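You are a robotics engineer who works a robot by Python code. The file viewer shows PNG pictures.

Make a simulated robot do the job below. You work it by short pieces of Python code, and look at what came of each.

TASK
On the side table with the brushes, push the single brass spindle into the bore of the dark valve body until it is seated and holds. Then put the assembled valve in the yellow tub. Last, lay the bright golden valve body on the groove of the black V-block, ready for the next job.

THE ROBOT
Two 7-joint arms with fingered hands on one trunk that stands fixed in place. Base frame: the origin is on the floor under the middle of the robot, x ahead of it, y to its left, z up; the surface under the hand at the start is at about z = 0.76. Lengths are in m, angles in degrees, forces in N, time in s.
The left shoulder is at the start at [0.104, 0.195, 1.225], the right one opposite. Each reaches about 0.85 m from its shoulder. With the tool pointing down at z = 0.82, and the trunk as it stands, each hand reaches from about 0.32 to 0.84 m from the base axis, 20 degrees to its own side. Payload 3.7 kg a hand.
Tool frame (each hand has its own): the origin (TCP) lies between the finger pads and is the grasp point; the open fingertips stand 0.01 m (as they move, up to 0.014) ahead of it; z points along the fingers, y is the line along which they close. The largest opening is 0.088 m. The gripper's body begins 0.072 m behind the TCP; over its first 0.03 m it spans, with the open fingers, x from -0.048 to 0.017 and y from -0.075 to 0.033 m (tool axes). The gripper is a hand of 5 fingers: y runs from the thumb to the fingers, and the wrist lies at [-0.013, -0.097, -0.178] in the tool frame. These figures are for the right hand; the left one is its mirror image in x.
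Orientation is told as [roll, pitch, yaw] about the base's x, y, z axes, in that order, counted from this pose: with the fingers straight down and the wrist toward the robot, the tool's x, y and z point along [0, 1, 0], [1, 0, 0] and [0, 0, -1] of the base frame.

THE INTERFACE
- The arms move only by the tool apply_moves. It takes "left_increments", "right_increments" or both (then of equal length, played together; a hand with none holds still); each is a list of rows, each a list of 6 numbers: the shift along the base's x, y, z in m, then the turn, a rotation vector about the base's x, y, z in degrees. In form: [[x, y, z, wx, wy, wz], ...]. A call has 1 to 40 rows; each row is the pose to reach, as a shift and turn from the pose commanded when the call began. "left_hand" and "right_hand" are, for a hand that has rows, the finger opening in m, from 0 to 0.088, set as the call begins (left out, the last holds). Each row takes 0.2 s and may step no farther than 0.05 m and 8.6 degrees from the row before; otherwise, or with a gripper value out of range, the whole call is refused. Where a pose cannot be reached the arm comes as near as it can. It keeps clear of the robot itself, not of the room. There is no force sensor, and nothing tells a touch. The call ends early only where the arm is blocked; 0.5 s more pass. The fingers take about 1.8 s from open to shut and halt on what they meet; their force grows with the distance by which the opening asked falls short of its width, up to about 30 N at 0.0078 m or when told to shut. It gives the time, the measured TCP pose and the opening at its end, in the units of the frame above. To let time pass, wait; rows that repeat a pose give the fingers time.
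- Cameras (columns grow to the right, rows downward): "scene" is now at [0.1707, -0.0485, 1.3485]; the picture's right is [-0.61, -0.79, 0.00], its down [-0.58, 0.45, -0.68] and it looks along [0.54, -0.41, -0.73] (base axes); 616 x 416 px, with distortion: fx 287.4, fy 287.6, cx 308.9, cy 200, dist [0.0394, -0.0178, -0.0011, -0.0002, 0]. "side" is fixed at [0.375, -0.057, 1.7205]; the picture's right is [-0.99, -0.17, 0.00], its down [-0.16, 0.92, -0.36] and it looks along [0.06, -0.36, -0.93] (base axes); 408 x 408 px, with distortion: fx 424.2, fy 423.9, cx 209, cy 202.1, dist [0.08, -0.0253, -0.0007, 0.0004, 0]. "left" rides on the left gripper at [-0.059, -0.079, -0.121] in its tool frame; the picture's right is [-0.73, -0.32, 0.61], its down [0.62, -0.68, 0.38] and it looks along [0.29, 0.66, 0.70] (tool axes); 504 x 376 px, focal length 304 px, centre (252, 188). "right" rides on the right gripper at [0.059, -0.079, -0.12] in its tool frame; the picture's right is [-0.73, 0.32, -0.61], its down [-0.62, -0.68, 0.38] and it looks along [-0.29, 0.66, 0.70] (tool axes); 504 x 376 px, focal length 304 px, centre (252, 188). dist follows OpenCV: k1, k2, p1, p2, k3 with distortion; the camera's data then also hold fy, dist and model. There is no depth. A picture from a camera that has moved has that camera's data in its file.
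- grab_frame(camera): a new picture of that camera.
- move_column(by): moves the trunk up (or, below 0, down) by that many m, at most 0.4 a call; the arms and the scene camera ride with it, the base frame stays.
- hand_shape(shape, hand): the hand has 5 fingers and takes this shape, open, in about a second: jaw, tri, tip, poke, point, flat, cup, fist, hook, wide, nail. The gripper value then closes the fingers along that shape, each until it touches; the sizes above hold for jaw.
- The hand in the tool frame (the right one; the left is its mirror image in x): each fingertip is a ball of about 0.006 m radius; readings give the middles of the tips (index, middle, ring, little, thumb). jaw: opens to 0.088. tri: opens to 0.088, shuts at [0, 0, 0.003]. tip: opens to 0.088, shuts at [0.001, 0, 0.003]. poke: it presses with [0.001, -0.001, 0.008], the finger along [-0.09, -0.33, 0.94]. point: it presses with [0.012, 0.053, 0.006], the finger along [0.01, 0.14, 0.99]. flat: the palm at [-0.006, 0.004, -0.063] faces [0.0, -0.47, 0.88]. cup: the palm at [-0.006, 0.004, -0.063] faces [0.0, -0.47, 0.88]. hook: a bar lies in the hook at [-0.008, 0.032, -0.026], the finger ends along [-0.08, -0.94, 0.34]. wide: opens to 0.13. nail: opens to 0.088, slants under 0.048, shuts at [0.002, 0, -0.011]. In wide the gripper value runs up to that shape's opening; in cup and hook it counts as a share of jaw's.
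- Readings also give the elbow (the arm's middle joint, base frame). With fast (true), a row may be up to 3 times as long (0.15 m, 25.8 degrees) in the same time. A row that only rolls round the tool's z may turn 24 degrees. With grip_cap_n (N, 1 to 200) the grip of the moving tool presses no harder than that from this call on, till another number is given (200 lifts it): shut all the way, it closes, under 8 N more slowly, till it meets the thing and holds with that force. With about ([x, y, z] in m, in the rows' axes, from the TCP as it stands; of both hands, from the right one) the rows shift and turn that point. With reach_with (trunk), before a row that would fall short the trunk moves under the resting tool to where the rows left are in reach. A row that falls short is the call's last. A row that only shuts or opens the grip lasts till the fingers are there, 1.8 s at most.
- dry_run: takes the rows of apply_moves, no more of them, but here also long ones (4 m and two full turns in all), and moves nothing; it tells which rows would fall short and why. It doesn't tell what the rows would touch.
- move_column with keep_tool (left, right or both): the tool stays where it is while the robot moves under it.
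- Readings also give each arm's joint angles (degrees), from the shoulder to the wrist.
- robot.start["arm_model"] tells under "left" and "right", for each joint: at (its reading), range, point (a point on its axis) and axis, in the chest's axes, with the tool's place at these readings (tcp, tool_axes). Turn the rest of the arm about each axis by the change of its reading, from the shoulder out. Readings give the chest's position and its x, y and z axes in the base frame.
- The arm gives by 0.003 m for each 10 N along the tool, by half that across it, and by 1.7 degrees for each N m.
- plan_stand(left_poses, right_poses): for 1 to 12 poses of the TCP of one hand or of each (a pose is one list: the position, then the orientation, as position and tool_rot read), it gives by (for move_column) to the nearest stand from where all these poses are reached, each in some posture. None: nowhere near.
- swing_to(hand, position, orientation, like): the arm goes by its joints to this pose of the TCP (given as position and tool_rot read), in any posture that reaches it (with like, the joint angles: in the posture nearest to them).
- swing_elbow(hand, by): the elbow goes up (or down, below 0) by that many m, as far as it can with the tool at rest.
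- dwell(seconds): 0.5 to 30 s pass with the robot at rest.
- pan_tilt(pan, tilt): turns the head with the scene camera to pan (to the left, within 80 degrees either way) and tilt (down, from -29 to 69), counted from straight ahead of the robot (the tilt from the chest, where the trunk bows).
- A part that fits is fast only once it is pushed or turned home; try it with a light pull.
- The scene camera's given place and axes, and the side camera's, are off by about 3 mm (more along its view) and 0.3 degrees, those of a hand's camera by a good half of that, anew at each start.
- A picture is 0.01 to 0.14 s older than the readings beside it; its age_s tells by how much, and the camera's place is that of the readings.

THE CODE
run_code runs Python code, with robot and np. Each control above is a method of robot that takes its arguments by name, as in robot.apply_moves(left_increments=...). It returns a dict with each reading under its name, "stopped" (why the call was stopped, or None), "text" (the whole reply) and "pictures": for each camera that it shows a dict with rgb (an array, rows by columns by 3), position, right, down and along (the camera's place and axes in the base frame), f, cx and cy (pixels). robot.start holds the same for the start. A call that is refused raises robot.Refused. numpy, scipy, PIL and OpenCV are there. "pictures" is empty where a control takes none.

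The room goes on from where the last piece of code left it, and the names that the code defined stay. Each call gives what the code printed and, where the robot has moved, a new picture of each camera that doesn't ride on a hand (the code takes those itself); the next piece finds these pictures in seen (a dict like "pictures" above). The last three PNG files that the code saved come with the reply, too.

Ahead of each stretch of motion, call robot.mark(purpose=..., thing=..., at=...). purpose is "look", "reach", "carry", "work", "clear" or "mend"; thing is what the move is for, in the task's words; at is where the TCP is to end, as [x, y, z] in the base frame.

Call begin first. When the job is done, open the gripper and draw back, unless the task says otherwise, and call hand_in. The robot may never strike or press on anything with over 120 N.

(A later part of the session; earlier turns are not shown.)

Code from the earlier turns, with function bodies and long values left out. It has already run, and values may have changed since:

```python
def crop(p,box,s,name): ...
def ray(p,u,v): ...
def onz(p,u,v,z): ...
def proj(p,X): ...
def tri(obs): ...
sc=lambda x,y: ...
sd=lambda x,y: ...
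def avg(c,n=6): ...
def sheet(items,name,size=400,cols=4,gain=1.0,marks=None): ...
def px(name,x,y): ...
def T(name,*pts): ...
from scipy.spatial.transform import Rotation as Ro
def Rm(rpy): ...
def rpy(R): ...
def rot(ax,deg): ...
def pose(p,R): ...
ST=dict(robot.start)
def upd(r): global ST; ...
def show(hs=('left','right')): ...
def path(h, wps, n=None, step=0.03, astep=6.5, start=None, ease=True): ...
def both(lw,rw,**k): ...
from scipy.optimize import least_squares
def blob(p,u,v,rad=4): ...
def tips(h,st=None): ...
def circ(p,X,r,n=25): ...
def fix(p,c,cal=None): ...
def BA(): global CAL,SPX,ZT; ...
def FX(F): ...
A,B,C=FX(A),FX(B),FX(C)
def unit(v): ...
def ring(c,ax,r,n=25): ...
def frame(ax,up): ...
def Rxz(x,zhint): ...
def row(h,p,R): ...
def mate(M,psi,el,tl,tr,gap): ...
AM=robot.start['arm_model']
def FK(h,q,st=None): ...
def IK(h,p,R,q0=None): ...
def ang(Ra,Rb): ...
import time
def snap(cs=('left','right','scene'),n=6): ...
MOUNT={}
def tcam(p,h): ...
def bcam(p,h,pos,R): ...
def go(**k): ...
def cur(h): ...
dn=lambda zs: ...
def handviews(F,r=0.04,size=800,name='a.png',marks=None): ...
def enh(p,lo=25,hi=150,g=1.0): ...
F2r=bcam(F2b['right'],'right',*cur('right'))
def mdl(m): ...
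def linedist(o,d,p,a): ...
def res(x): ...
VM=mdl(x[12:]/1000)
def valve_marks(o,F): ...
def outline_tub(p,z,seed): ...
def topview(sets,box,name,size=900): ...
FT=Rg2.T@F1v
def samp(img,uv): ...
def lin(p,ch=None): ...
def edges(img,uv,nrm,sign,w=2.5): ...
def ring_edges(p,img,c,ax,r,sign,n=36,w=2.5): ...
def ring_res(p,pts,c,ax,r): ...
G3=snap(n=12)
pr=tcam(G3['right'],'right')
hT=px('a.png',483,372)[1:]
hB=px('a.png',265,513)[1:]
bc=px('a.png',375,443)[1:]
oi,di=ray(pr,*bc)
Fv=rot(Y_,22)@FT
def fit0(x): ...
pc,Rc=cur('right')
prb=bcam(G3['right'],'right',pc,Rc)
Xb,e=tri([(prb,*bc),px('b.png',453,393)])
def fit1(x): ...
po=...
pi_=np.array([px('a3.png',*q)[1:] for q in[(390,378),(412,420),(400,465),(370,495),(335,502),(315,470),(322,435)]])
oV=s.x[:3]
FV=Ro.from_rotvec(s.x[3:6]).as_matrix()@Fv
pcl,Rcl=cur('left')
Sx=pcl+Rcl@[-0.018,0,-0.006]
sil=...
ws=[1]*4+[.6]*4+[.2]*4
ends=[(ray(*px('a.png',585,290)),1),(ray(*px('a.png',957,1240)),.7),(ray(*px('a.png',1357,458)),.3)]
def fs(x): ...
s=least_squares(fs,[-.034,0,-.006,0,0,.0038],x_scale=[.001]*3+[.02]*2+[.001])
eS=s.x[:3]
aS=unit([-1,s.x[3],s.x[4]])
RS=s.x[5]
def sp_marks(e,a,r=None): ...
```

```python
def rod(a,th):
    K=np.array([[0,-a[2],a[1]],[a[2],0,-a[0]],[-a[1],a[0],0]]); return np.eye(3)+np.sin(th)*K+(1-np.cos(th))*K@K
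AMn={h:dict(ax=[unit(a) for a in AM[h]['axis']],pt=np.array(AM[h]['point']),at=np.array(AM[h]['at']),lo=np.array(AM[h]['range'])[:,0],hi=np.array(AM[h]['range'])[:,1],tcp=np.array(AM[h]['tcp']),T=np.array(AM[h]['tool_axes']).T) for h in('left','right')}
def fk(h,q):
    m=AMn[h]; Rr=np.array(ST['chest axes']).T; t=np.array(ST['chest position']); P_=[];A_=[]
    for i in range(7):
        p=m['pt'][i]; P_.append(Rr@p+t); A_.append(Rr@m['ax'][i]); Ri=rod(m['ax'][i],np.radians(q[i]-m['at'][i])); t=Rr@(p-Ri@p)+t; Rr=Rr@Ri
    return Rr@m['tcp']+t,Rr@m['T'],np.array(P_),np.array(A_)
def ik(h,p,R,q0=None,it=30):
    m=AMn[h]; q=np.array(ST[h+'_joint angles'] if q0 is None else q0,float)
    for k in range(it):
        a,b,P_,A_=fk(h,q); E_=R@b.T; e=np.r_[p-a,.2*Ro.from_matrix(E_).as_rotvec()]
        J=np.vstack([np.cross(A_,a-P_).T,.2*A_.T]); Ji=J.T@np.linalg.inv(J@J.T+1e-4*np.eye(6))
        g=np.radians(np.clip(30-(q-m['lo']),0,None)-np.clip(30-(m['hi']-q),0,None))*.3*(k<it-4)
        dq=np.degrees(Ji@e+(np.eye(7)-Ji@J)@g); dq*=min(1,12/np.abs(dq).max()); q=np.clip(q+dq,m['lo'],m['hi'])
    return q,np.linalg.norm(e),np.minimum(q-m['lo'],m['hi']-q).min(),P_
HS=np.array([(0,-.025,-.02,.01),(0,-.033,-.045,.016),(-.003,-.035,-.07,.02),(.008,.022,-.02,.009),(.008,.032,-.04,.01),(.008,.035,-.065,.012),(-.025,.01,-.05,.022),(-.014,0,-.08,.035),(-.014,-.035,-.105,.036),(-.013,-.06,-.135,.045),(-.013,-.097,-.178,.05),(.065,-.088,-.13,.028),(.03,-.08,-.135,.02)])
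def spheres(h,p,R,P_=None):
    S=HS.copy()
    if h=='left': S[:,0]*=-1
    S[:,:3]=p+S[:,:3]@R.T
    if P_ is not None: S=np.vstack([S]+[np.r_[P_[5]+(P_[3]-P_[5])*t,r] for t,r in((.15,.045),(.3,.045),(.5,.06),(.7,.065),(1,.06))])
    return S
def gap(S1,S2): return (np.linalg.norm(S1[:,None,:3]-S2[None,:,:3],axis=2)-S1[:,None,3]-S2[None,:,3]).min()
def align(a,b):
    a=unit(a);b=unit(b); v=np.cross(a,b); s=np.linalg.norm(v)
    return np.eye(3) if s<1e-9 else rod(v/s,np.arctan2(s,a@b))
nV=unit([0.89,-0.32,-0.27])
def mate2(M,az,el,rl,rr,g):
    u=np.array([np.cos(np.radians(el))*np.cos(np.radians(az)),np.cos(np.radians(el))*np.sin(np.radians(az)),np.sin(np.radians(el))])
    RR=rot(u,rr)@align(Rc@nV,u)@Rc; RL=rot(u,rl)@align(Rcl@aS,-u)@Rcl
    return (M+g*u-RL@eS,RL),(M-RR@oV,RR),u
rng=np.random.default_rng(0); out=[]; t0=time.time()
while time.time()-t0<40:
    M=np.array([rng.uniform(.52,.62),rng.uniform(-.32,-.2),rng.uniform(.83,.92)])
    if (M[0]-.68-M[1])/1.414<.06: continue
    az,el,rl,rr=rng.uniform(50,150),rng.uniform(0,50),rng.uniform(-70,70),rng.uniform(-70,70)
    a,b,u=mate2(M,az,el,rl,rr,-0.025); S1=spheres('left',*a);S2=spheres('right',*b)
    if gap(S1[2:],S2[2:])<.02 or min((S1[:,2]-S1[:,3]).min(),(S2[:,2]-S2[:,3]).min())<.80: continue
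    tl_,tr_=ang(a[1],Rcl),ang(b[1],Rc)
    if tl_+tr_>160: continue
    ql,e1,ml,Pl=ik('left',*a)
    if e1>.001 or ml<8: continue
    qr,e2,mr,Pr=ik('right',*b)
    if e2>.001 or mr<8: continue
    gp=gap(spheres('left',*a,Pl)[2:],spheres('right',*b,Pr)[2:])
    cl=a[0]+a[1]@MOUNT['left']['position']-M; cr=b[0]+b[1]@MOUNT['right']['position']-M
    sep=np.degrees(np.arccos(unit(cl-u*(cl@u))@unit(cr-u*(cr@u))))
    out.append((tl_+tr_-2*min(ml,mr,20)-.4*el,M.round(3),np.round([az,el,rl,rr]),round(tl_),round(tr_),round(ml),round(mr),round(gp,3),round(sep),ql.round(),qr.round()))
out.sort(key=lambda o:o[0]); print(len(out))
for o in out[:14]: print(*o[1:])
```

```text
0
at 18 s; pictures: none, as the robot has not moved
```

```python
print(ik('left',*cur('left'))[:3],ik('right',*cur('right'))[:3])
from collections import Counter
cnt=Counter(); out=[]; t0=time.time()
while time.time()-t0<45:
    M=np.array([rng.uniform(.52,.64),rng.uniform(-.32,-.2),rng.uniform(.83,.94)])
    if (M[0]-.68-M[1])/1.414<.05: continue
    az,el,rl,rr=rng.uniform(40,160),rng.uniform(-10,50),rng.uniform(-90,90),rng.uniform(-90,90)
    a,b,u=mate2(M,az,el,rl,rr,-0.022); S1=spheres('left',*a);S2=spheres('right',*b); cnt['all']+=1
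    idx=[2,5,6,7,8,9,10,11,12]
    if gap(S1[idx],S2[idx])<.012: cnt['gap']+=1; continue
    if min((S1[:,2]-S1[:,3]).min(),(S2[:,2]-S2[:,3]).min())<.80: cnt['low']+=1; continue
    tl_,tr_=ang(a[1],Rcl),ang(b[1],Rc)
    if tl_+tr_>190: cnt['turn']+=1; continue
    ql,e1,ml,Pl=ik('left',*a)
    if e1>.001 or ml<5: cnt['L']+=1; continue
    qr,e2,mr,Pr=ik('right',*b)
    if e2>.001 or mr<5: cnt['R']+=1; continue
    gp=gap(spheres('left',*a,Pl)[7:],spheres('right',*b,Pr)[7:])
    cl=a[0]+a[1]@MOUNT['left']['position']-M; cr=b[0]+b[1]@MOUNT['right']['position']-M
    sep=np.degrees(np.arccos(unit(cl-u*(cl@u))@unit(cr-u*(cr@u))))
    out.append((tl_+tr_-2*min(ml,mr,20)-.4*el,M.round(3),np.round([az,el,rl,rr]),round(tl_),round(tr_),round(ml),round(mr),round(gp,3),round(sep),ql.round(),qr.round()))
out.sort(key=lambda o:o[0]); print(len(out),cnt)
for o in out[:16]: print(*o[1:])
```

```text
(array([ 92.1045, -12.7144, -90.4104,  78.3393,  35.8924, -65.2715,
        52.1136]), np.float64(3.7986878010313556e-11), np.float64(10.28560177670091)) (array([  1.9805, 121.1917, -25.4795, 107.8213, -16.7043,  40.3298,
        80.0809]), np.float64(4.164948931321319e-12), np.float64(25.808299845176478))
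39 Counter({'all': 8020, 'gap': 4961, 'low': 1502, 'R': 691, 'L': 633, 'turn': 194})
[ 0.608 -0.241  0.926] [ 75.  35. -82. -61.] 86 99 32 20 0.053 109 [  90.    9. -100.   95.  -73.  -50.   88.] [-10. 126.  22. 124.  74. -44. 103.]
[ 0.545 -0.27   0.93 ] [102.  21. -73. -36.] 88 75 13 9 0.046 102 [  77.  -10. -102.   88.  -71.  -86.   69.] [  8. 125.   4. 135.  64. -40.  83.]
[ 0.535 -0.315  0.904] [ 93.  16. -66. -25.] 78 79 6 12 0.046 102 [  73.  -17. -101.   80.  -65.  -85.   80.] [  3. 135.  -1. 129.  76. -38.  76.]
[ 0.603 -0.224  0.931] [151.   3.  82. -42.] 123 54 21 16 0.045 82 [ 94.  -1. -66.  87.  66. -89. 151.] [-21.  98.  29. 128.   5.  -9.  79.]
[ 0.624 -0.237  0.91 ] [125.  -8.  28. -76.] 85 95 17 18 0.039 77 [101.  -6. -79.  86.  46. -90. 128.] [ 80.  77. -94. 126. 113.  59. -48.]
[ 0.592 -0.23   0.834] [141.  -3.  84. -48.] 120 66 24 19 0.061 99 [ 76.   1. -61.  83.  62. -76. 127.] [ 17.  68. -18. 125. -17. -15.  70.]
[ 0.614 -0.273  0.913] [136.   3.  67. -53.] 106 69 11 17 0.042 79 [103. -12. -74.  68.  71. -86. 131.] [ 59.  89. -55. 127. -21. -19. 102.]
[ 0.639 -0.246  0.934] [137.  15.  89. -48.] 117 61 10 21 0.045 81 [109. -13. -75.  51.  91. -91. 123.] [-16. 106.  24. 123.  16. -15.  90.]
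[ 0.595 -0.236  0.841] [125.  10.  72. -70.] 101 84 15 16 0.056 92 [ 97.  -8. -77.  67.  75. -87. 117.] [ 40.  77. -52. 128. -48. -41. 125.]
[ 0.531 -0.265  0.841] [130.   1.  52. -69.] 96 84 14 15 0.046 83 [ 94.  -9. -83.  87.  54. -90. 140.] [  75.   87. -104.  129.  101.   55.  -34.]
[ 0.598 -0.271  0.911] [135.  -2.  66. -51.] 106 70 15 12 0.046 82 [ 96.  -8. -70.  77.  65. -84. 132.] [ 86.  91. -85. 132. -30. -25. 106.]
[ 0.635 -0.246  0.867] [120.   7.  86. -38.] 107 68 9 17 0.041 78 [ 99. -14. -71.  40.  91. -87.  95.] [-30. 119.  29. 127.  13. -45. 100.]
[ 0.637 -0.267  0.907] [123.   0.  90. -26.] 113 63 10 17 0.041 78 [ 98. -13. -65.  44.  94. -83.  97.] [-16. 123.  23. 127.  30. -42.  82.]
[ 0.591 -0.278  0.931] [147.  -3.  61. -51.] 113 66 12 18 0.043 80 [ 99. -11. -73.  81.  58. -90. 150.] [ 90.  94. -88. 126.  92.  12. -18.]
[ 0.609 -0.224  0.935] [131.   8.  59. -67.] 98 80 16 9 0.042 79 [113.  -7. -83.  75.  79. -91. 130.] [ 90.  85. -90. 135. -33. -37. 121.]
[ 0.528 -0.224  0.921] [ 84.   3. -77. -23.] 85 92 24 9 0.048 104 [  77.    1. -104.  100.  -74.  -85.   94.] [-24. 131.  45. 135.  73. -83.  99.]
at 18 s; pictures: none, as the robot has not moved
```

```python
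from scipy.optimize import minimize
HS=np.array([(0,-.022,-.012,.009),(0,-.028,-.028,.009),(0,-.033,-.045,.014),(-.003,-.035,-.07,.02),(.009,.014,-.01,.007),(.009,.022,-.02,.008),(.008,.031,-.04,.009),(.008,.035,-.055,.01),(.006,.035,-.07,.012),(-.025,.01,-.05,.02),(-.014,0,-.085,.03),(-.014,-.035,-.105,.033),(-.013,-.06,-.135,.042),(-.013,-.097,-.178,.047),(.065,-.088,-.13,.025),(.03,-.08,-.135,.018)])
def los(c,X,S):
    d=X-c; t=np.clip(((S[:,:3]-c)@d)/(d@d),0,1); return (np.linalg.norm(c+t[:,None]*d-S[:,:3],axis=1)-S[:,3]).min()
def evalm(x,q0=(None,None),verbose=False):
    M=x[:3]/100; az,el,rl,rr=x[3:]*3
    a,b,u=mate2(M,az,el,rl,rr,-0.022); ql,e1,ml,Pl=ik('left',*a,q0[0],14); qr,e2,mr,Pr=ik('right',*b,q0[1],14)
    S1=spheres('left',*a,Pl);S2=spheres('right',*b,Pr); gp=gap(S1[2:],S2[2:]); low=min((S1[:,2]-S1[:,3]).min(),(S2[:,2]-S2[:,3]).min())
    a0=(a[0]+0.025*u,a[1]); cl=a0[0]+a[1]@MOUNT['left']['position']; cr=b[0]+b[1]@MOUNT['right']['position']
    vl=los(cl,M+.002*u,S2); vr=los(cr,M,spheres('left',*a0)); cl=cl-M;cr=cr-M
    sep=np.degrees(np.arccos(unit(cl-u*(cl@u))@unit(cr-u*(cr@u))))
    tl_,tr_=ang(a[1],Rcl),ang(b[1],Rc); edge=(M[0]-.68-M[1])/1.414; rim=(0.49-M[0]-M[1])/1.414
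    h=lambda v:max(v,0)
    cost=.5*(tl_+tr_)+3*h(16-ml)+3*h(16-mr)+5000*(e1+e2)+4000*h(.018-gp)+3000*h(.81-low)+6000*(h(.007-vl)+h(.009-vr))+2000*(h(.07-edge)+h(.07-rim))+1.*h(20-el)+200*h(M[2]-.85)+h(sep-115)
    if verbose: print(round(cost),M.round(3),(x[3:]*3).round(),'turn',round(tl_),round(tr_),'marg',round(ml),round(mr),'gap',round(gp,3),'low',round(low,3),'vis',round(vl,3),round(vr,3),'sep',round(sep),ql.round(),qr.round())
    return cost
sols=[]; t0=time.time()
for o in[out[1],out[2],out[0],out[3],out[8]]:
    x0=np.r_[o[1]*100,o[2]/3]; q0=(o[-2],o[-1])
    s=minimize(evalm,x0,args=(q0,),method='Nelder-Mead',options=dict(maxfev=450,initial_simplex=np.vstack([x0,x0+np.eye(7)*2.5]))); evalm(s.x,q0,True); sols.append((s.x,q0))
print(time.time()-t0)
```

```text
131 [ 0.53  -0.317  0.926] [104.  55. -82. -32.] turn 97 64 marg 16 29 gap 0.018 low 0.81 vis 0.015 0.009 sep 150 [  88.   -7. -105.   95.  -56.  -60.   42.] [ -5. 108.  14. 104. 135. -56.   3.]
113 [ 0.552 -0.227  0.856] [ 52.  43. -57. -16.] turn 62 92 marg 34 16 gap 0.018 low 0.817 vis 0.015 0.009 sep 150 [  93.   11. -105.  108.  -33.  -49.   64.] [-50. 131.  42.  83. 148. -73.  22.]
126 [ 0.497 -0.282  0.871] [ 64.  72. -74. -49.] turn 91 82 marg 23 16 gap 0.018 low 0.81 vis 0.015 0.009 sep 150 [  99.   -0. -111.  108.  -31.  -51.   36.] [-29. 100.  27. 104. 148. -53.   2.]
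107 [ 0.589 -0.236  0.85 ] [139.  20. 127. -54.] turn 142 64 marg 20 17 gap 0.018 low 0.81 vis 0.009 0.022 sep 119 [ 83.  -3. -61.  64.  93. -83. 129.] [-49.  99.  42. 124. -36. -16. 132.]
114 [ 0.555 -0.241  0.848] [125.  14.  82. -88.] turn 106 98 marg 16 16 gap 0.017 low 0.81 vis 0.008 0.021 sep 115 [ 98.  -7. -80.  71.  84. -87. 124.] [ 27.  77. -51. 128. -74. -56. 151.]
60.050087451934814
at 18 s; pictures: none, as the robot has not moved
```

```python
def check(mv,obst=True):
    pl0,Rl0=cur('left');pr0,Rr0=cur('right'); ql=qr=None; g=[];lo=[]
    n=len(mv.get('left_increments',mv.get('right_increments')))
    for a,b in zip(mv.get('left_increments',[[0]*6]*n),mv.get('right_increments',[[0]*6]*n)):
        A_=(pl0+a[:3],Ro.from_rotvec(a[3:],degrees=True).as_matrix()@Rl0);B_=(pr0+b[:3],Ro.from_rotvec(b[3:],degrees=True).as_matrix()@Rr0)
        ql,_,ml,Pl=ik('left',*A_,ql,8);qr,_,mr,Pr=ik('right',*B_,qr,8)
        S1=spheres('left',*A_,Pl);S2=spheres('right',*B_,Pr); g.append(gap(S1,S2)); lo.append(((S1[:,2]-S1[:,3]).min(),(S2[:,2]-S2[:,3]).min()))
    print('rows',n,'gap',np.round(g,3),'low',np.min(lo,0),ql.round(),qr.round())
    print([l for l in robot.dry_run(**mv)['text'].split('\n') if 'fingertips' not in l])
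for cand in([0.555,-0.241,0.85,125,14,82,-88],[0.57,-0.24,0.85,132,17,103,-71],[0.589,-0.236,0.85,139,20,127,-54]):
    x=np.r_[np.array(cand[:3])*100,np.array(cand[3:])/3]; evalm(x,sols[4][1],True)
    a,b,u=mate2(np.array(cand[:3]),*cand[3:],0.03); a2,b2,_=mate2(np.array(cand[:3]),*cand[3:],-0.025)
    mv=both([(pcl+[0,0.01,0.04],Rcl),(a[0]+.02*u,a[1]),a],[(pc+[0.015,0.015,0.03],Rc),b],step=.025,astep=6.5)
    check(mv)
    print([l for l in robot.dry_run(left_increments=mv['left_increments']+[row('left',*a2)],right_increments=mv['right_increments']+[row('right',*b2)])['text'].split('\n') if 'fingertips' not in l])
    print(pose(*a),pose(*b))
```

```text
114 [ 0.555 -0.241  0.85 ] [125.  14.  82. -88.] turn 106 98 marg 16 16 gap 0.017 low 0.81 vis 0.008 0.021 sep 116 [ 98.  -7. -80.  71.  84. -87. 123.] [ 27.  77. -51. 128. -74. -56. 151.]
rows 23 gap [0.074 0.075 0.076 0.075 0.072 0.071 0.069 0.068 0.068 0.068 0.07  0.072
 0.073 0.072 0.071 0.071 0.072 0.073 0.076 0.076 0.068 0.058 0.051] low [0.8004 0.8101] [100.   2. -83.  87.  88. -85. 131.] [  79.   79. -109.  128.  109.   68.  -25.]
['every row is in reach']
['every row is in reach']
[0.5139887008128902, -0.1936186190047999, 0.8580461154492371, 5.33159160577928, 55.55334511267311, 52.11953744538846] [0.560879556934904, -0.2531854163680428, 0.8494747897890549, 38.7152874590721, -50.731116710108516, -21.584741441681008]
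112 [ 0.57 -0.24  0.85] [132.  17. 103. -71.] turn 123 81 marg 18 15 gap 0.017 low 0.823 vis 0.008 0.021 sep 116 [ 92.  -5. -72.  66.  90. -85. 126.] [ 36.  84. -50. 129. -58. -34. 144.]
rows 26 gap [0.074 0.077 0.08  0.078 0.074 0.072 0.071 0.07  0.07  0.07  0.071 0.072
 0.07  0.068 0.067 0.065 0.064 0.064 0.065 0.067 0.069 0.073 0.073 0.066
 0.057 0.051] low [0.8002 0.8243] [ 93.   4. -75.  83.  93. -83. 134.] [  92.   85. -110.  129.  120.   39.  -31.]
['every row is in reach']
['every row is in reach']
[0.5229768805176913, -0.1999171120115388, 0.8631852275106048, 25.632418240581575, 67.44834306564671, 81.25456261710556] [0.5779612740573108, -0.25092468765889964, 0.8492262283806576, 25.787203187800152, -39.07788205838198, -1.3552273220330115]
108 [ 0.589 -0.236  0.85 ] [139.  20. 127. -54.] turn 142 63 marg 21 20 gap 0.018 low 0.81 vis 0.009 0.022 sep 119 [ 85.  -2. -64.  64.  96. -81. 129.] [ 62.  83. -64. 124.  -2. -12.  93.]
rows 29 gap [0.075 0.079 0.083 0.084 0.079 0.076 0.074 0.074 0.075 0.076 0.074 0.071
 0.068 0.066 0.064 0.061 0.059 0.058 0.057 0.057 0.057 0.059 0.062 0.065
 0.07  0.069 0.064 0.056 0.05 ] low [0.8001 0.8232] [ 84.   7. -67.  82.  99. -78. 137.] [-43. 100.  36. 124. -38. -16. 135.]
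['every row is in reach']
['every row is in reach']
[0.537923410511594, -0.2039855504887541, 0.8689187454281239, 74.49639255131366, 72.17137951319417, 140.1100219212312] [0.5988180475672378, -0.24524089350382305, 0.8487585344155074, 18.09725870452277, -26.271452863450442, 14.544274174505773]
at 18 s; pictures: scene, side
```

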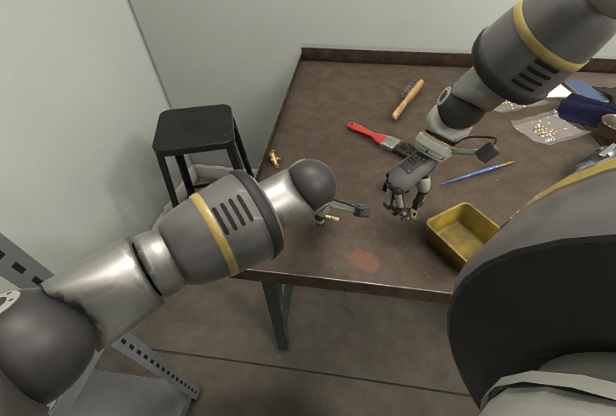

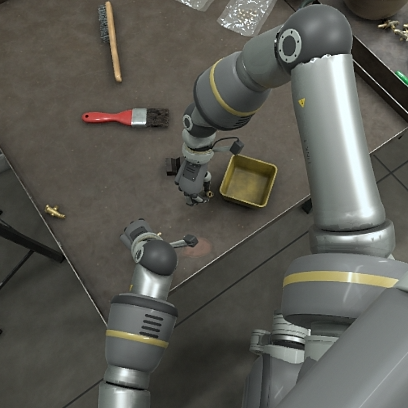

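```python
print('wall',[onz(A['left'],u/2,v/2,0) for u,v in[(560,545),(640,210)]],'post',onz(A['scene'],190,378,0),onz(B['scene'],197,397,0))
robot.mark(purpose='carry',thing='brass spindle',at=[0.538,-0.205,0.863])
go(left_increments=dn([0,0]),left_hand=0,grip_cap_n=15); show(); print(ST['left_fingertips'],ST['right_fingertips'])
H1=snap()
sheet([(enh(bcam(H1['left'],'left',pcl,Rcl),5,220,1.2),Sx,0.028),(enh(H1['scene'],5,255),Sx,0.028)],'a.png',750,2,marks=sp_marks(pcl+Rcl@eS,Rcl@aS))
sheet([(enh(tcam(H1['right'],'right'),5,200,1.2),[0.005,0,0.003],0.03)],'b.png',900,1,marks=valve_marks(oV,FV)[:2])
```

```text
wall [array([1.0534, 0.4283, 0.    ]), array([ 1.7535, -0.2371,  0.    ])] post [0.6835 0.1654 0.    ] [0.6751 0.1512 0.    ]
t 18.9 stopped None
left [0.5542, -0.2932, 0.7906] [0.3, -0.1, -45.6] 0.002 nail J [92.7, -12.9, -90.9, 78.2, 36.3, -65.1, 52.3] elb [0.4758, 0.0927, 0.9856]
right [0.4445, -0.4177, 0.8188] [11.1, 8.5, 68.9] 0.0109 tri J [-2.1, 126.0, -26.7, 107.7, -5.6, 39.5, 70.5] elb [0.3039, -0.473, 1.2648]
[[-0.0031, 0.0056, -0.0111], [0.0072, -0.0013, -0.049], [0.0212, -0.0038, -0.0534], [0.0305, -0.0039, -0.0594], [-0.0019, -0.0085, -0.0104]] [[0.0068, 0.007, 0.0037], [-0.0093, 0.0111, 0.003], [-0.0208, -0.0045, -0.0548], [-0.0303, -0.0049, -0.0591], [0.0004, -0.0117, 0.0022]]
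at 19 s; pictures: scene, side, a.png, b.png
```

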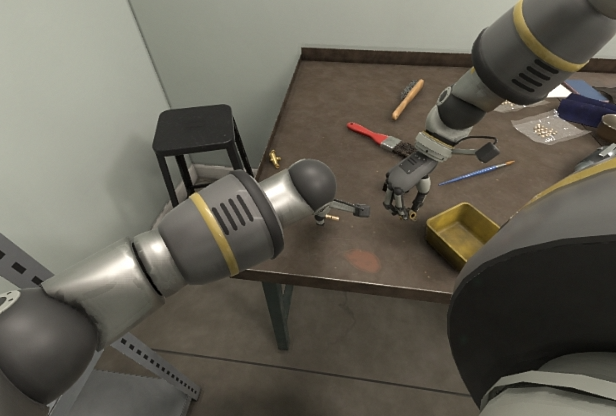

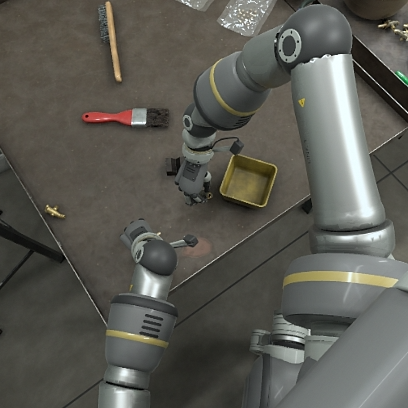

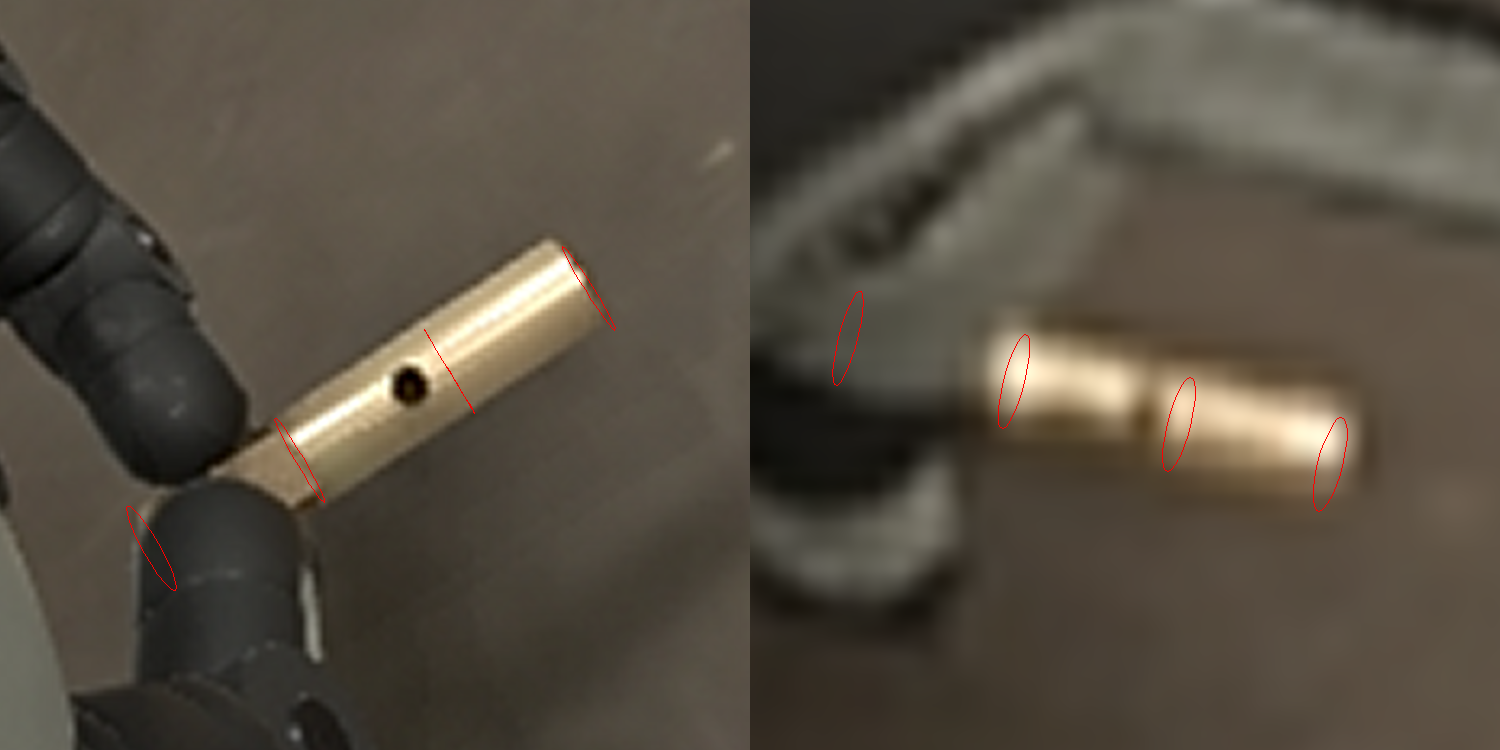

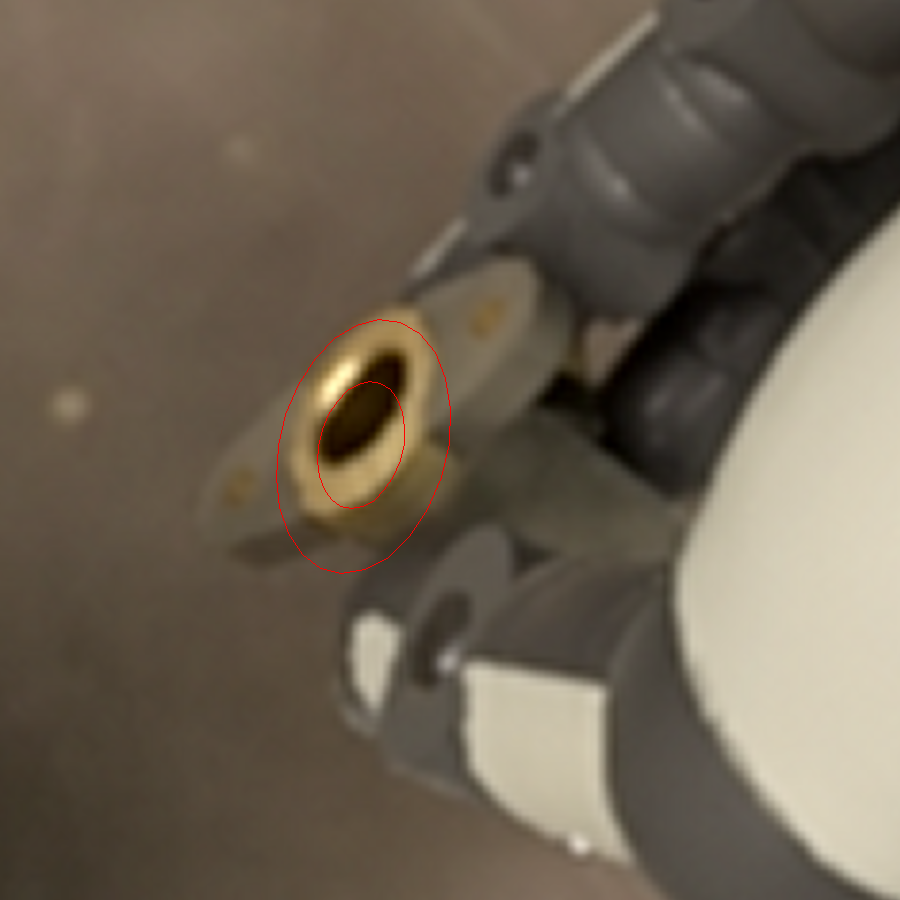

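```python
pr=tcam(H1['right'],'right')
hT=px('b.png',487,320)[1:]; hB=px('b.png',237,487)[1:]
po=np.array([px('b.png',*q)[1:] for q in[(400,308),(350,330),(310,380),(290,440),(340,515),(385,485),(415,440),(432,380)]])
pi_=np.array([px('b.png',*q)[1:] for q in[(402,352),(404,385),(380,428),(350,455),(322,462),(318,435)]])
def fit1(x):
    F=Ro.from_rotvec(x[3:6]).as_matrix()@FT; oo=x[:3]
    return np.r_[(proj(pr,[oo+F@[0,0,.0123],oo+F@[0,0,-.0123]])-[hT,hB]).ravel(),ring_res(pr,po,oo,F[:,0],x[6]),ring_res(pr,pi_,oo,F[:,0],x[7]),(oo-oV)@di*500]
s=least_squares(fit1,np.r_[oV,0,0,0,.0073,.0042],x_scale=[.001]*3+[.02]*3+[.001]*2); oV=s.x[:3]; FV=Ro.from_rotvec(s.x[3:6]).as_matrix()@FT
print(oV,FV,s.x[6:],s.fun.round(1)); nV=-FV[:,0]
print('tips in valve frame',(np.array(ST['right_fingertips'])[[0,1,4]]-oV)@FV*1000)
VM['earT']=np.array([0,0,.0123]);VM['earB']=-VM['earT']
sheet([(enh(pr,5,200,1.2),[0.005,0,0.003],0.03)],'a4.png',800,1,marks=valve_marks(oV,FV))
sheet([(enh(H1['scene'],5,170,1.3),pc,0.04)],'b4.png',600,2,marks=valve_marks(pc+Rc@oV,Rc@FV))
s2=[]
for x0,q0 in[(np.r_[58,-24.5,85,np.array([132,17,100,-71])/3],sols[4][1]),(np.r_[55,-25,86,np.array([70,35,-57,-16])/3],sols[1][1])]:
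    s=minimize(evalm,x0,args=(q0,),method='Nelder-Mead',options=dict(maxfev=700,initial_simplex=np.vstack([x0,x0+np.eye(7)*2.5]))); evalm(s.x,q0,True); s2.append(s.x)
```

```text
[ 0.0135 -0.004  -0.0009] [[-0.9698  0.2374 -0.0552]
 [ 0.2167  0.9435  0.2505]
 [ 0.1116  0.231  -0.9665]] [0.0075 0.0041] [ 0.6  0.1  0.2  0.1 -0.8  0.   0.2 -0.3  0.2  0.8  0.5 -0.3  0.7  0.3
 -0.6 -1.   0.1  0.   0.1]
tips in valve frame [[ 9.412   9.8827 -1.3286]
 [25.8368  9.767   1.2641]
 [11.3988 -9.6275 -4.2099]]
102 [ 0.565 -0.234  0.841] [128.  20. 110. -61.] turn 127 71 marg 18 16 gap 0.017 low 0.81 vis 0.007 0.026 sep 116 [ 91.  -5. -72.  61.  97. -87. 121.] [ 34.  84. -45. 124. -66. -17. 156.]
106 [ 0.511 -0.273  0.838] [ 68.  33. -32.   7.] turn 41 89 marg 16 23 gap 0.008 low 0.81 vis 0.014 0.01 sep 115 [ 72.  -7. -91. 101. -25. -79.  51.] [-41. 124.  31.  93. 141. -66.  19.]
at 19 s; pictures: a4.png, b4.png
```

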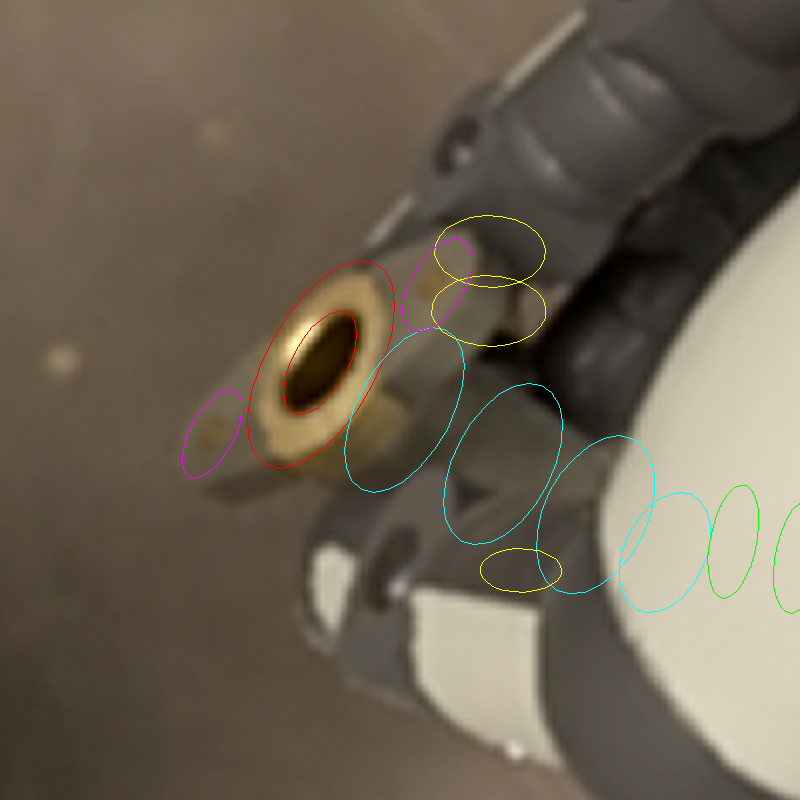

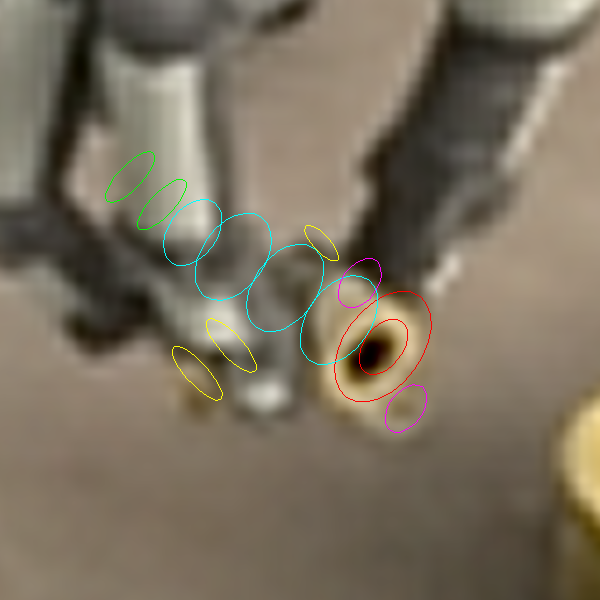

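```python
cand=[0.574,-0.24,0.845,128,19,105,-63]
a,b,u=mate2(np.array(cand[:3]),*cand[3:],0.03); a2,b2,_=mate2(np.array(cand[:3]),*cand[3:],-0.025)
mv=both([(pcl+[-0.003,0.015,0.035],Rcl),(a[0]+.015*u,a[1]),a],[(pc+[0.02,0.02,0.02],Rc),b],step=.025,astep=7)
check(mv)
print([l for l in robot.dry_run(left_increments=mv['left_increments']+[row('left',*a2)],right_increments=mv['right_increments']+[row('right',*b2)])['text'].split('\n') if 'fingertips' not in l])
ql,_,_,Pl=ik('left',*a,sols[4][1][0]); print('elbow,wrist',Pl[3],Pl[5])
# shelf board: corner at the post, then along its front edge
for z in(0.5,0.6,0.7,0.8): print(z,onz(B['scene'],133,343,z),onz(B['scene'],75,416,z),onz(A['scene'],117,316,z),onz(A['scene'],50,416,z))
```

```text
rows 24 gap [0.076 0.08  0.082 0.079 0.078 0.076 0.074 0.074 0.073 0.073 0.071 0.068
 0.066 0.064 0.063 0.062 0.062 0.062 0.064 0.067 0.069 0.068 0.063 0.056] low [0.8    0.8231] [ 95.   3. -77.  77.  99. -84. 128.] [ 46.  85. -57. 123. 107.  20. -17.]
['every row is in reach']
['every row is in reach']
elbow,wrist [0.4952 0.1808 0.9899] [ 0.6263 -0.098   1.009 ]
0.5 [0.7087 0.1469 0.5   ] [0.6353 0.2802 0.5   ] [0.7733 0.1908 0.5   ] [0.6203 0.3743 0.5   ]
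0.6 [0.6496 0.1203 0.6   ] [0.586  0.2356 0.6   ] [0.702  0.1623 0.6   ] [0.5671 0.3242 0.6   ]
0.7 [0.5904 0.0937 0.7   ] [0.5368 0.191  0.7   ] [0.6308 0.1339 0.7   ] [0.5139 0.2741 0.7   ]
0.8 [0.5313 0.0672 0.8   ] [0.4876 0.1464 0.8   ] [0.5595 0.1055 0.8   ] [0.4607 0.224  0.8   ]
at 19 s; pictures: scene, side
```

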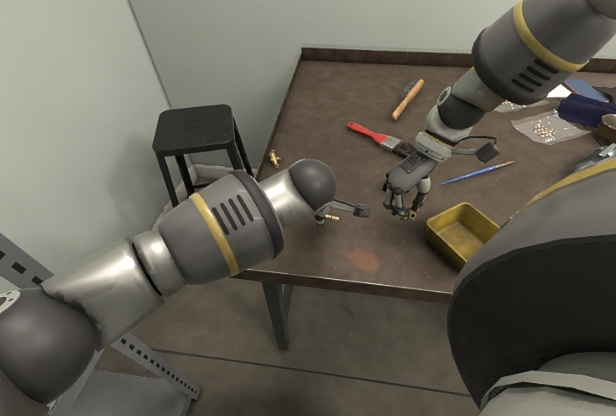

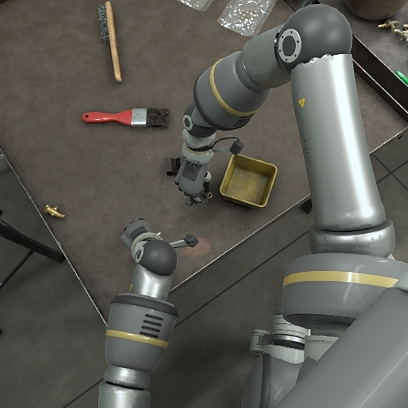

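```python
robot.mark(purpose='carry',thing='brass spindle to the bore of the dark valve body',at=[float(v) for v in a[0]])
go(**mv); show(); print(ST['left_fingertips'],ST['right_fingertips'])
J1=snap(n=10); STJ=dict(ST)
Mm=np.array(cand[:3])
def bc2(F): return bcam(F['left'],'left',*cur('left')),bcam(F['right'],'right',*cur('right'))
def marks_now():
    pc,Rc=cur('right');pl_,Rl_=cur('left')
    return valve_marks(pc+Rc@oV,Rc@FV)[:3]+sp_marks(pl_+Rl_@eS,Rl_@aS)
L_,R_=bc2(J1)
sheet([(enh(L_,5,220,1.2),Mm+.02*u,0.05),(enh(R_,5,220,1.2),Mm+.02*u,0.05)],'a.png',800,2,marks=marks_now())
crop(J1['right'],(0,0,504,376),2,'right.png');crop(J1['left'],(0,0,504,376),2,'left.png')
```

```text
t 24.2 stopped None
left [0.5298, -0.1979, 0.861] [33.0, 67.8, 84.5] 0.002 nail J [96.3, 3.1, -79.4, 76.9, 101.1, -82.8, 127.1] elb [0.5006, 0.1834, 1.0043]
right [0.5823, -0.2505, 0.8422] [27.3, -35.0, 6.6] 0.0097 tri J [40.7, 84.5, -52.0, 122.9, 107.0, 20.0, -17.5] elb [0.217, -0.5258, 1.0696]
[[-0.0031, 0.0056, -0.0111], [0.0072, -0.0013, -0.049], [0.0211, -0.003, -0.0543], [0.0305, -0.0039, -0.0594], [-0.0033, -0.0087, -0.0118]] [[0.0088, 0.0034, 0.0032], [-0.0072, 0.0103, 0.0011], [-0.0208, -0.0045, -0.0548], [-0.0303, -0.0049, -0.0591], [-0.0006, -0.0137, 0.0023]]
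at 24 s; pictures: scene, side, a.png, right.png, left.png
```

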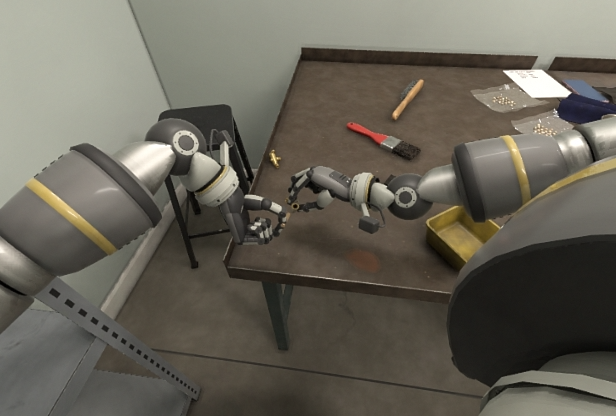

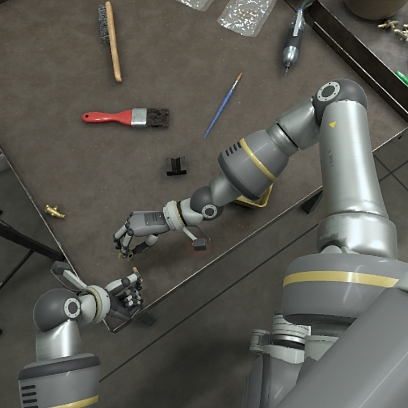

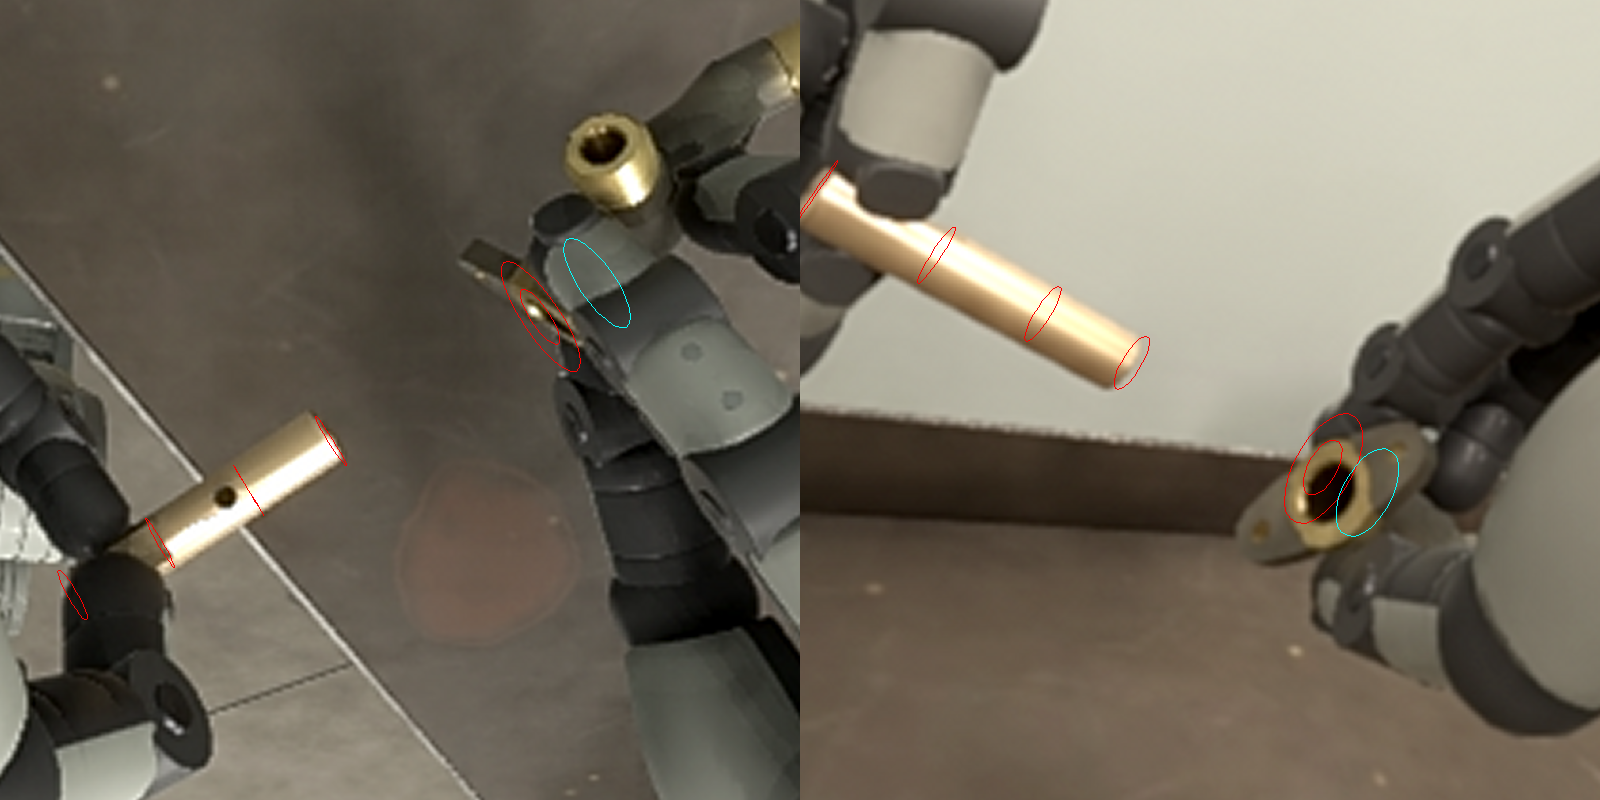

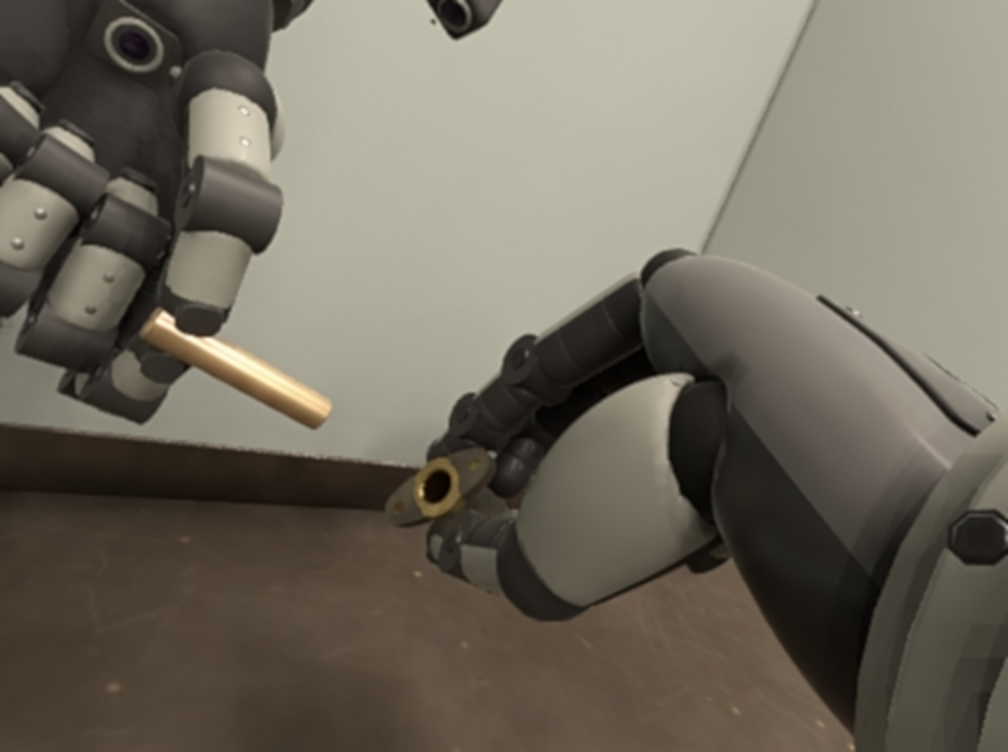

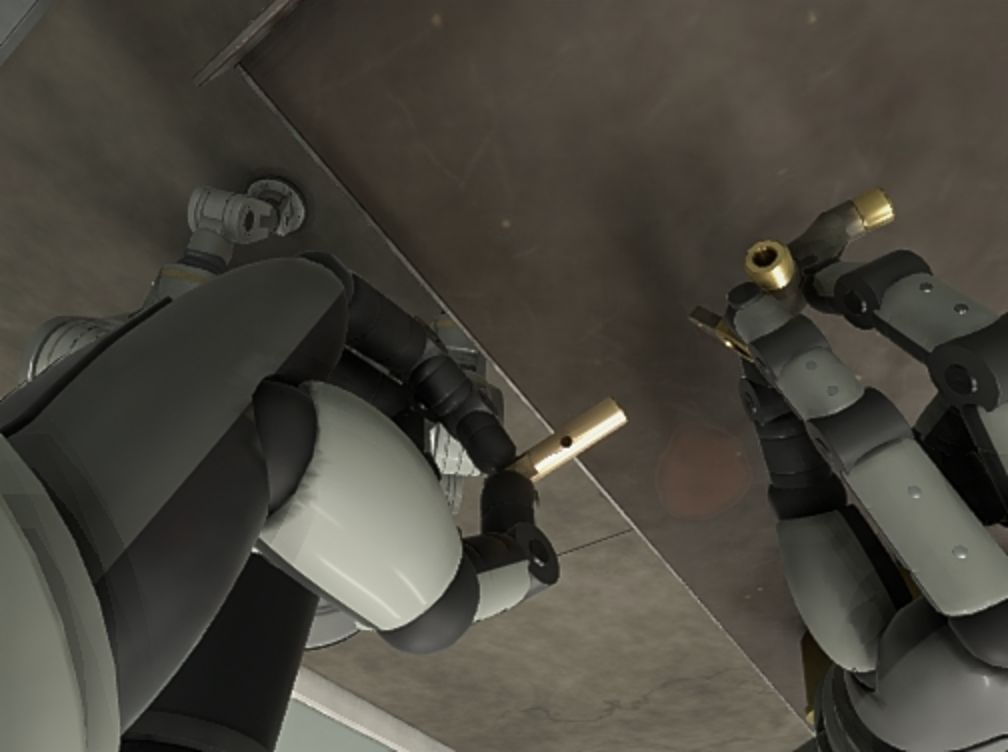

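```python
seq=[J1]
for k in range(2):
    upd(robot.dwell(seconds=0.6)); print(ST['time_s'],ST['right_grip_width'],np.array(ST['right_fingertips'])[[0,1,4]].ravel())
    seq.append(snap(('left','right'),4))
sheet([(enh(bc2(F)[1],5,200,1.2),Mm,0.022) for F in seq]+[(enh(bc2(F)[0],5,200,1.2),Mm-.012*u,0.032) for F in seq],'a.png',520,3)
```

```text
24.8 0.0093 [ 0.009   0.0054  0.0028 -0.0066  0.01    0.0019 -0.0006 -0.0137  0.0017]
25.4 0.0093 [ 0.009   0.0054  0.0028 -0.0066  0.01    0.0019 -0.0006 -0.0137  0.0017]
at 25 s; pictures: scene, side, a.png
```

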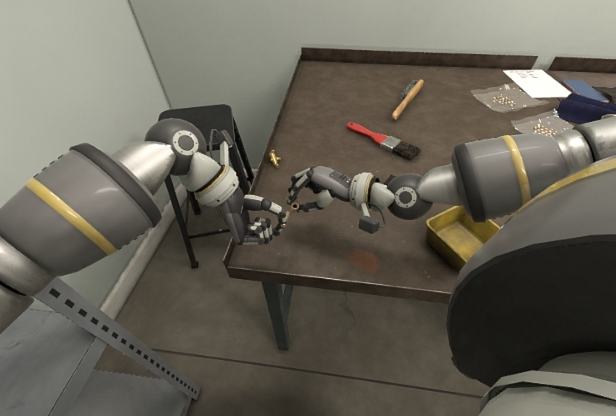

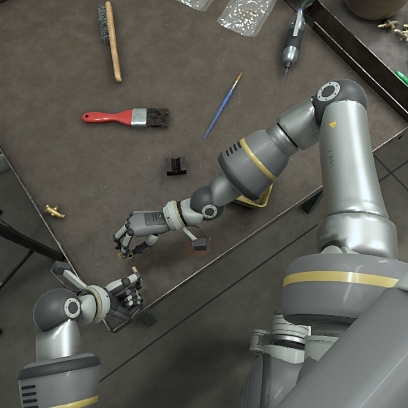

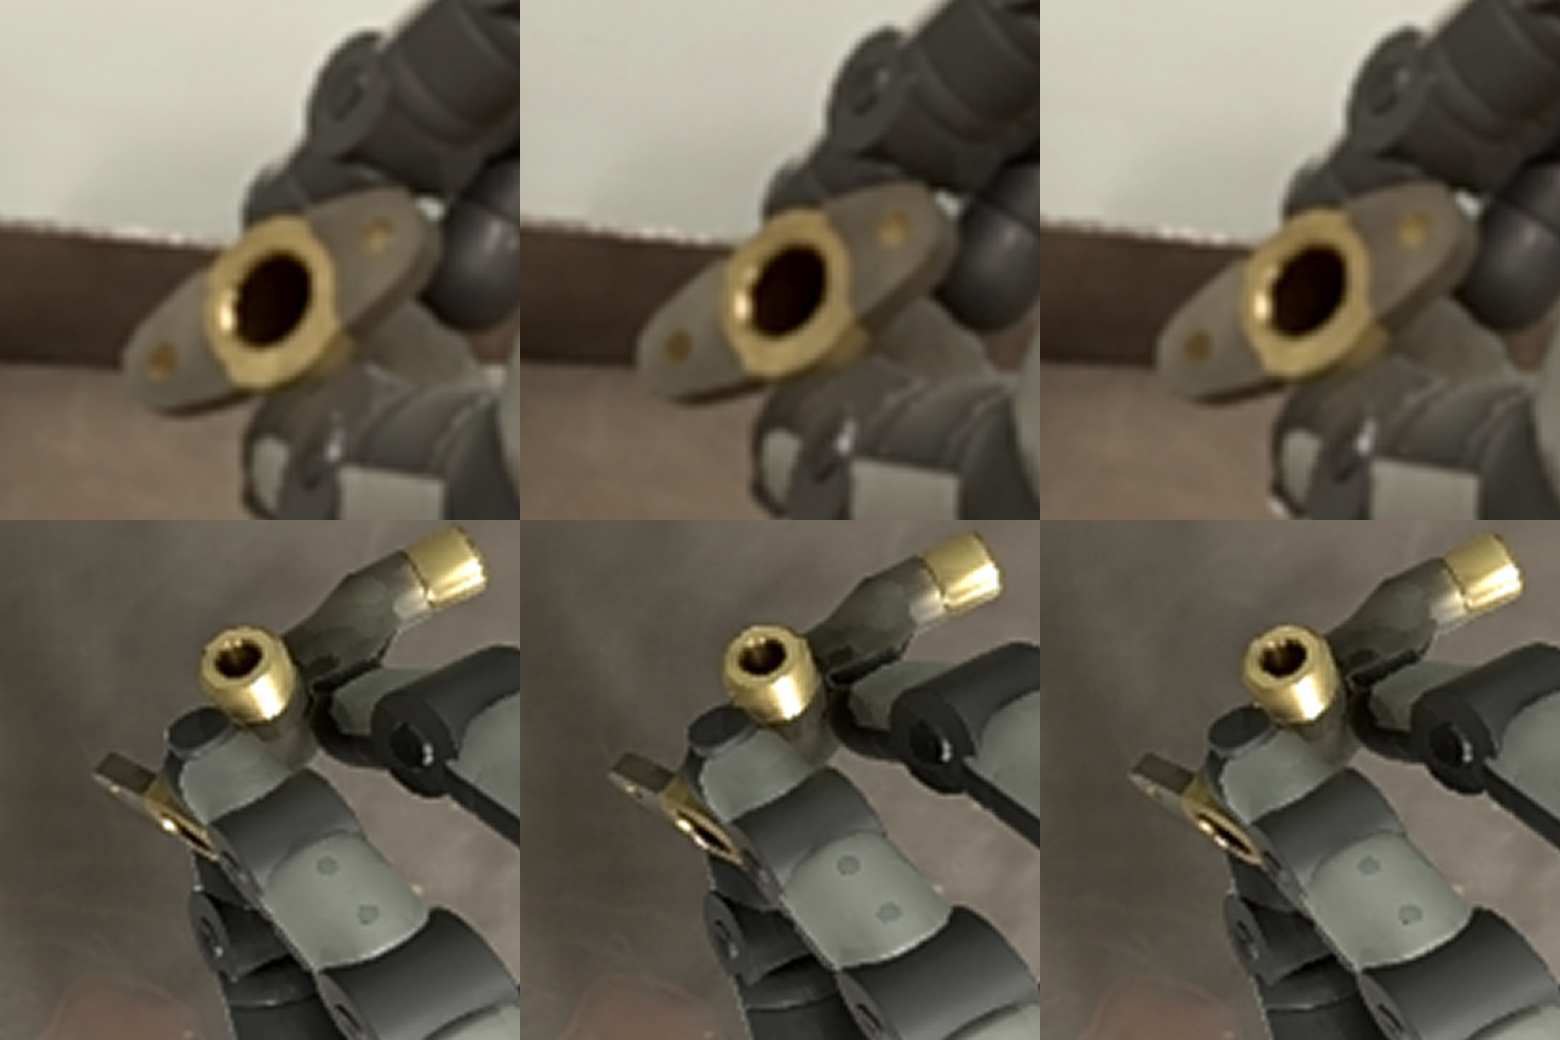

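```python
K1=snap(n=16); L_,R_=bc2(K1)
sheet([(enh(L_,5,200,1.4),Mm-.002*u,0.017),(enh(R_,5,200,1.2),Mm,0.017)],'a.png',900,2)
sheet([(enh(L_,5,255,1.2),Mm+.047*u,0.024),(enh(R_,5,255,1.0),Mm+.047*u,0.024)],'b.png',900,2)
sheet([(enh(L_,5,200,1.4),Mm-.022*u,0.03),(enh(K1['scene'],5,200,1.2),Mm+.012*u,0.045)],'c.png',900,2)
```

```text
at 25 s; pictures: a.png, b.png, c.png
```

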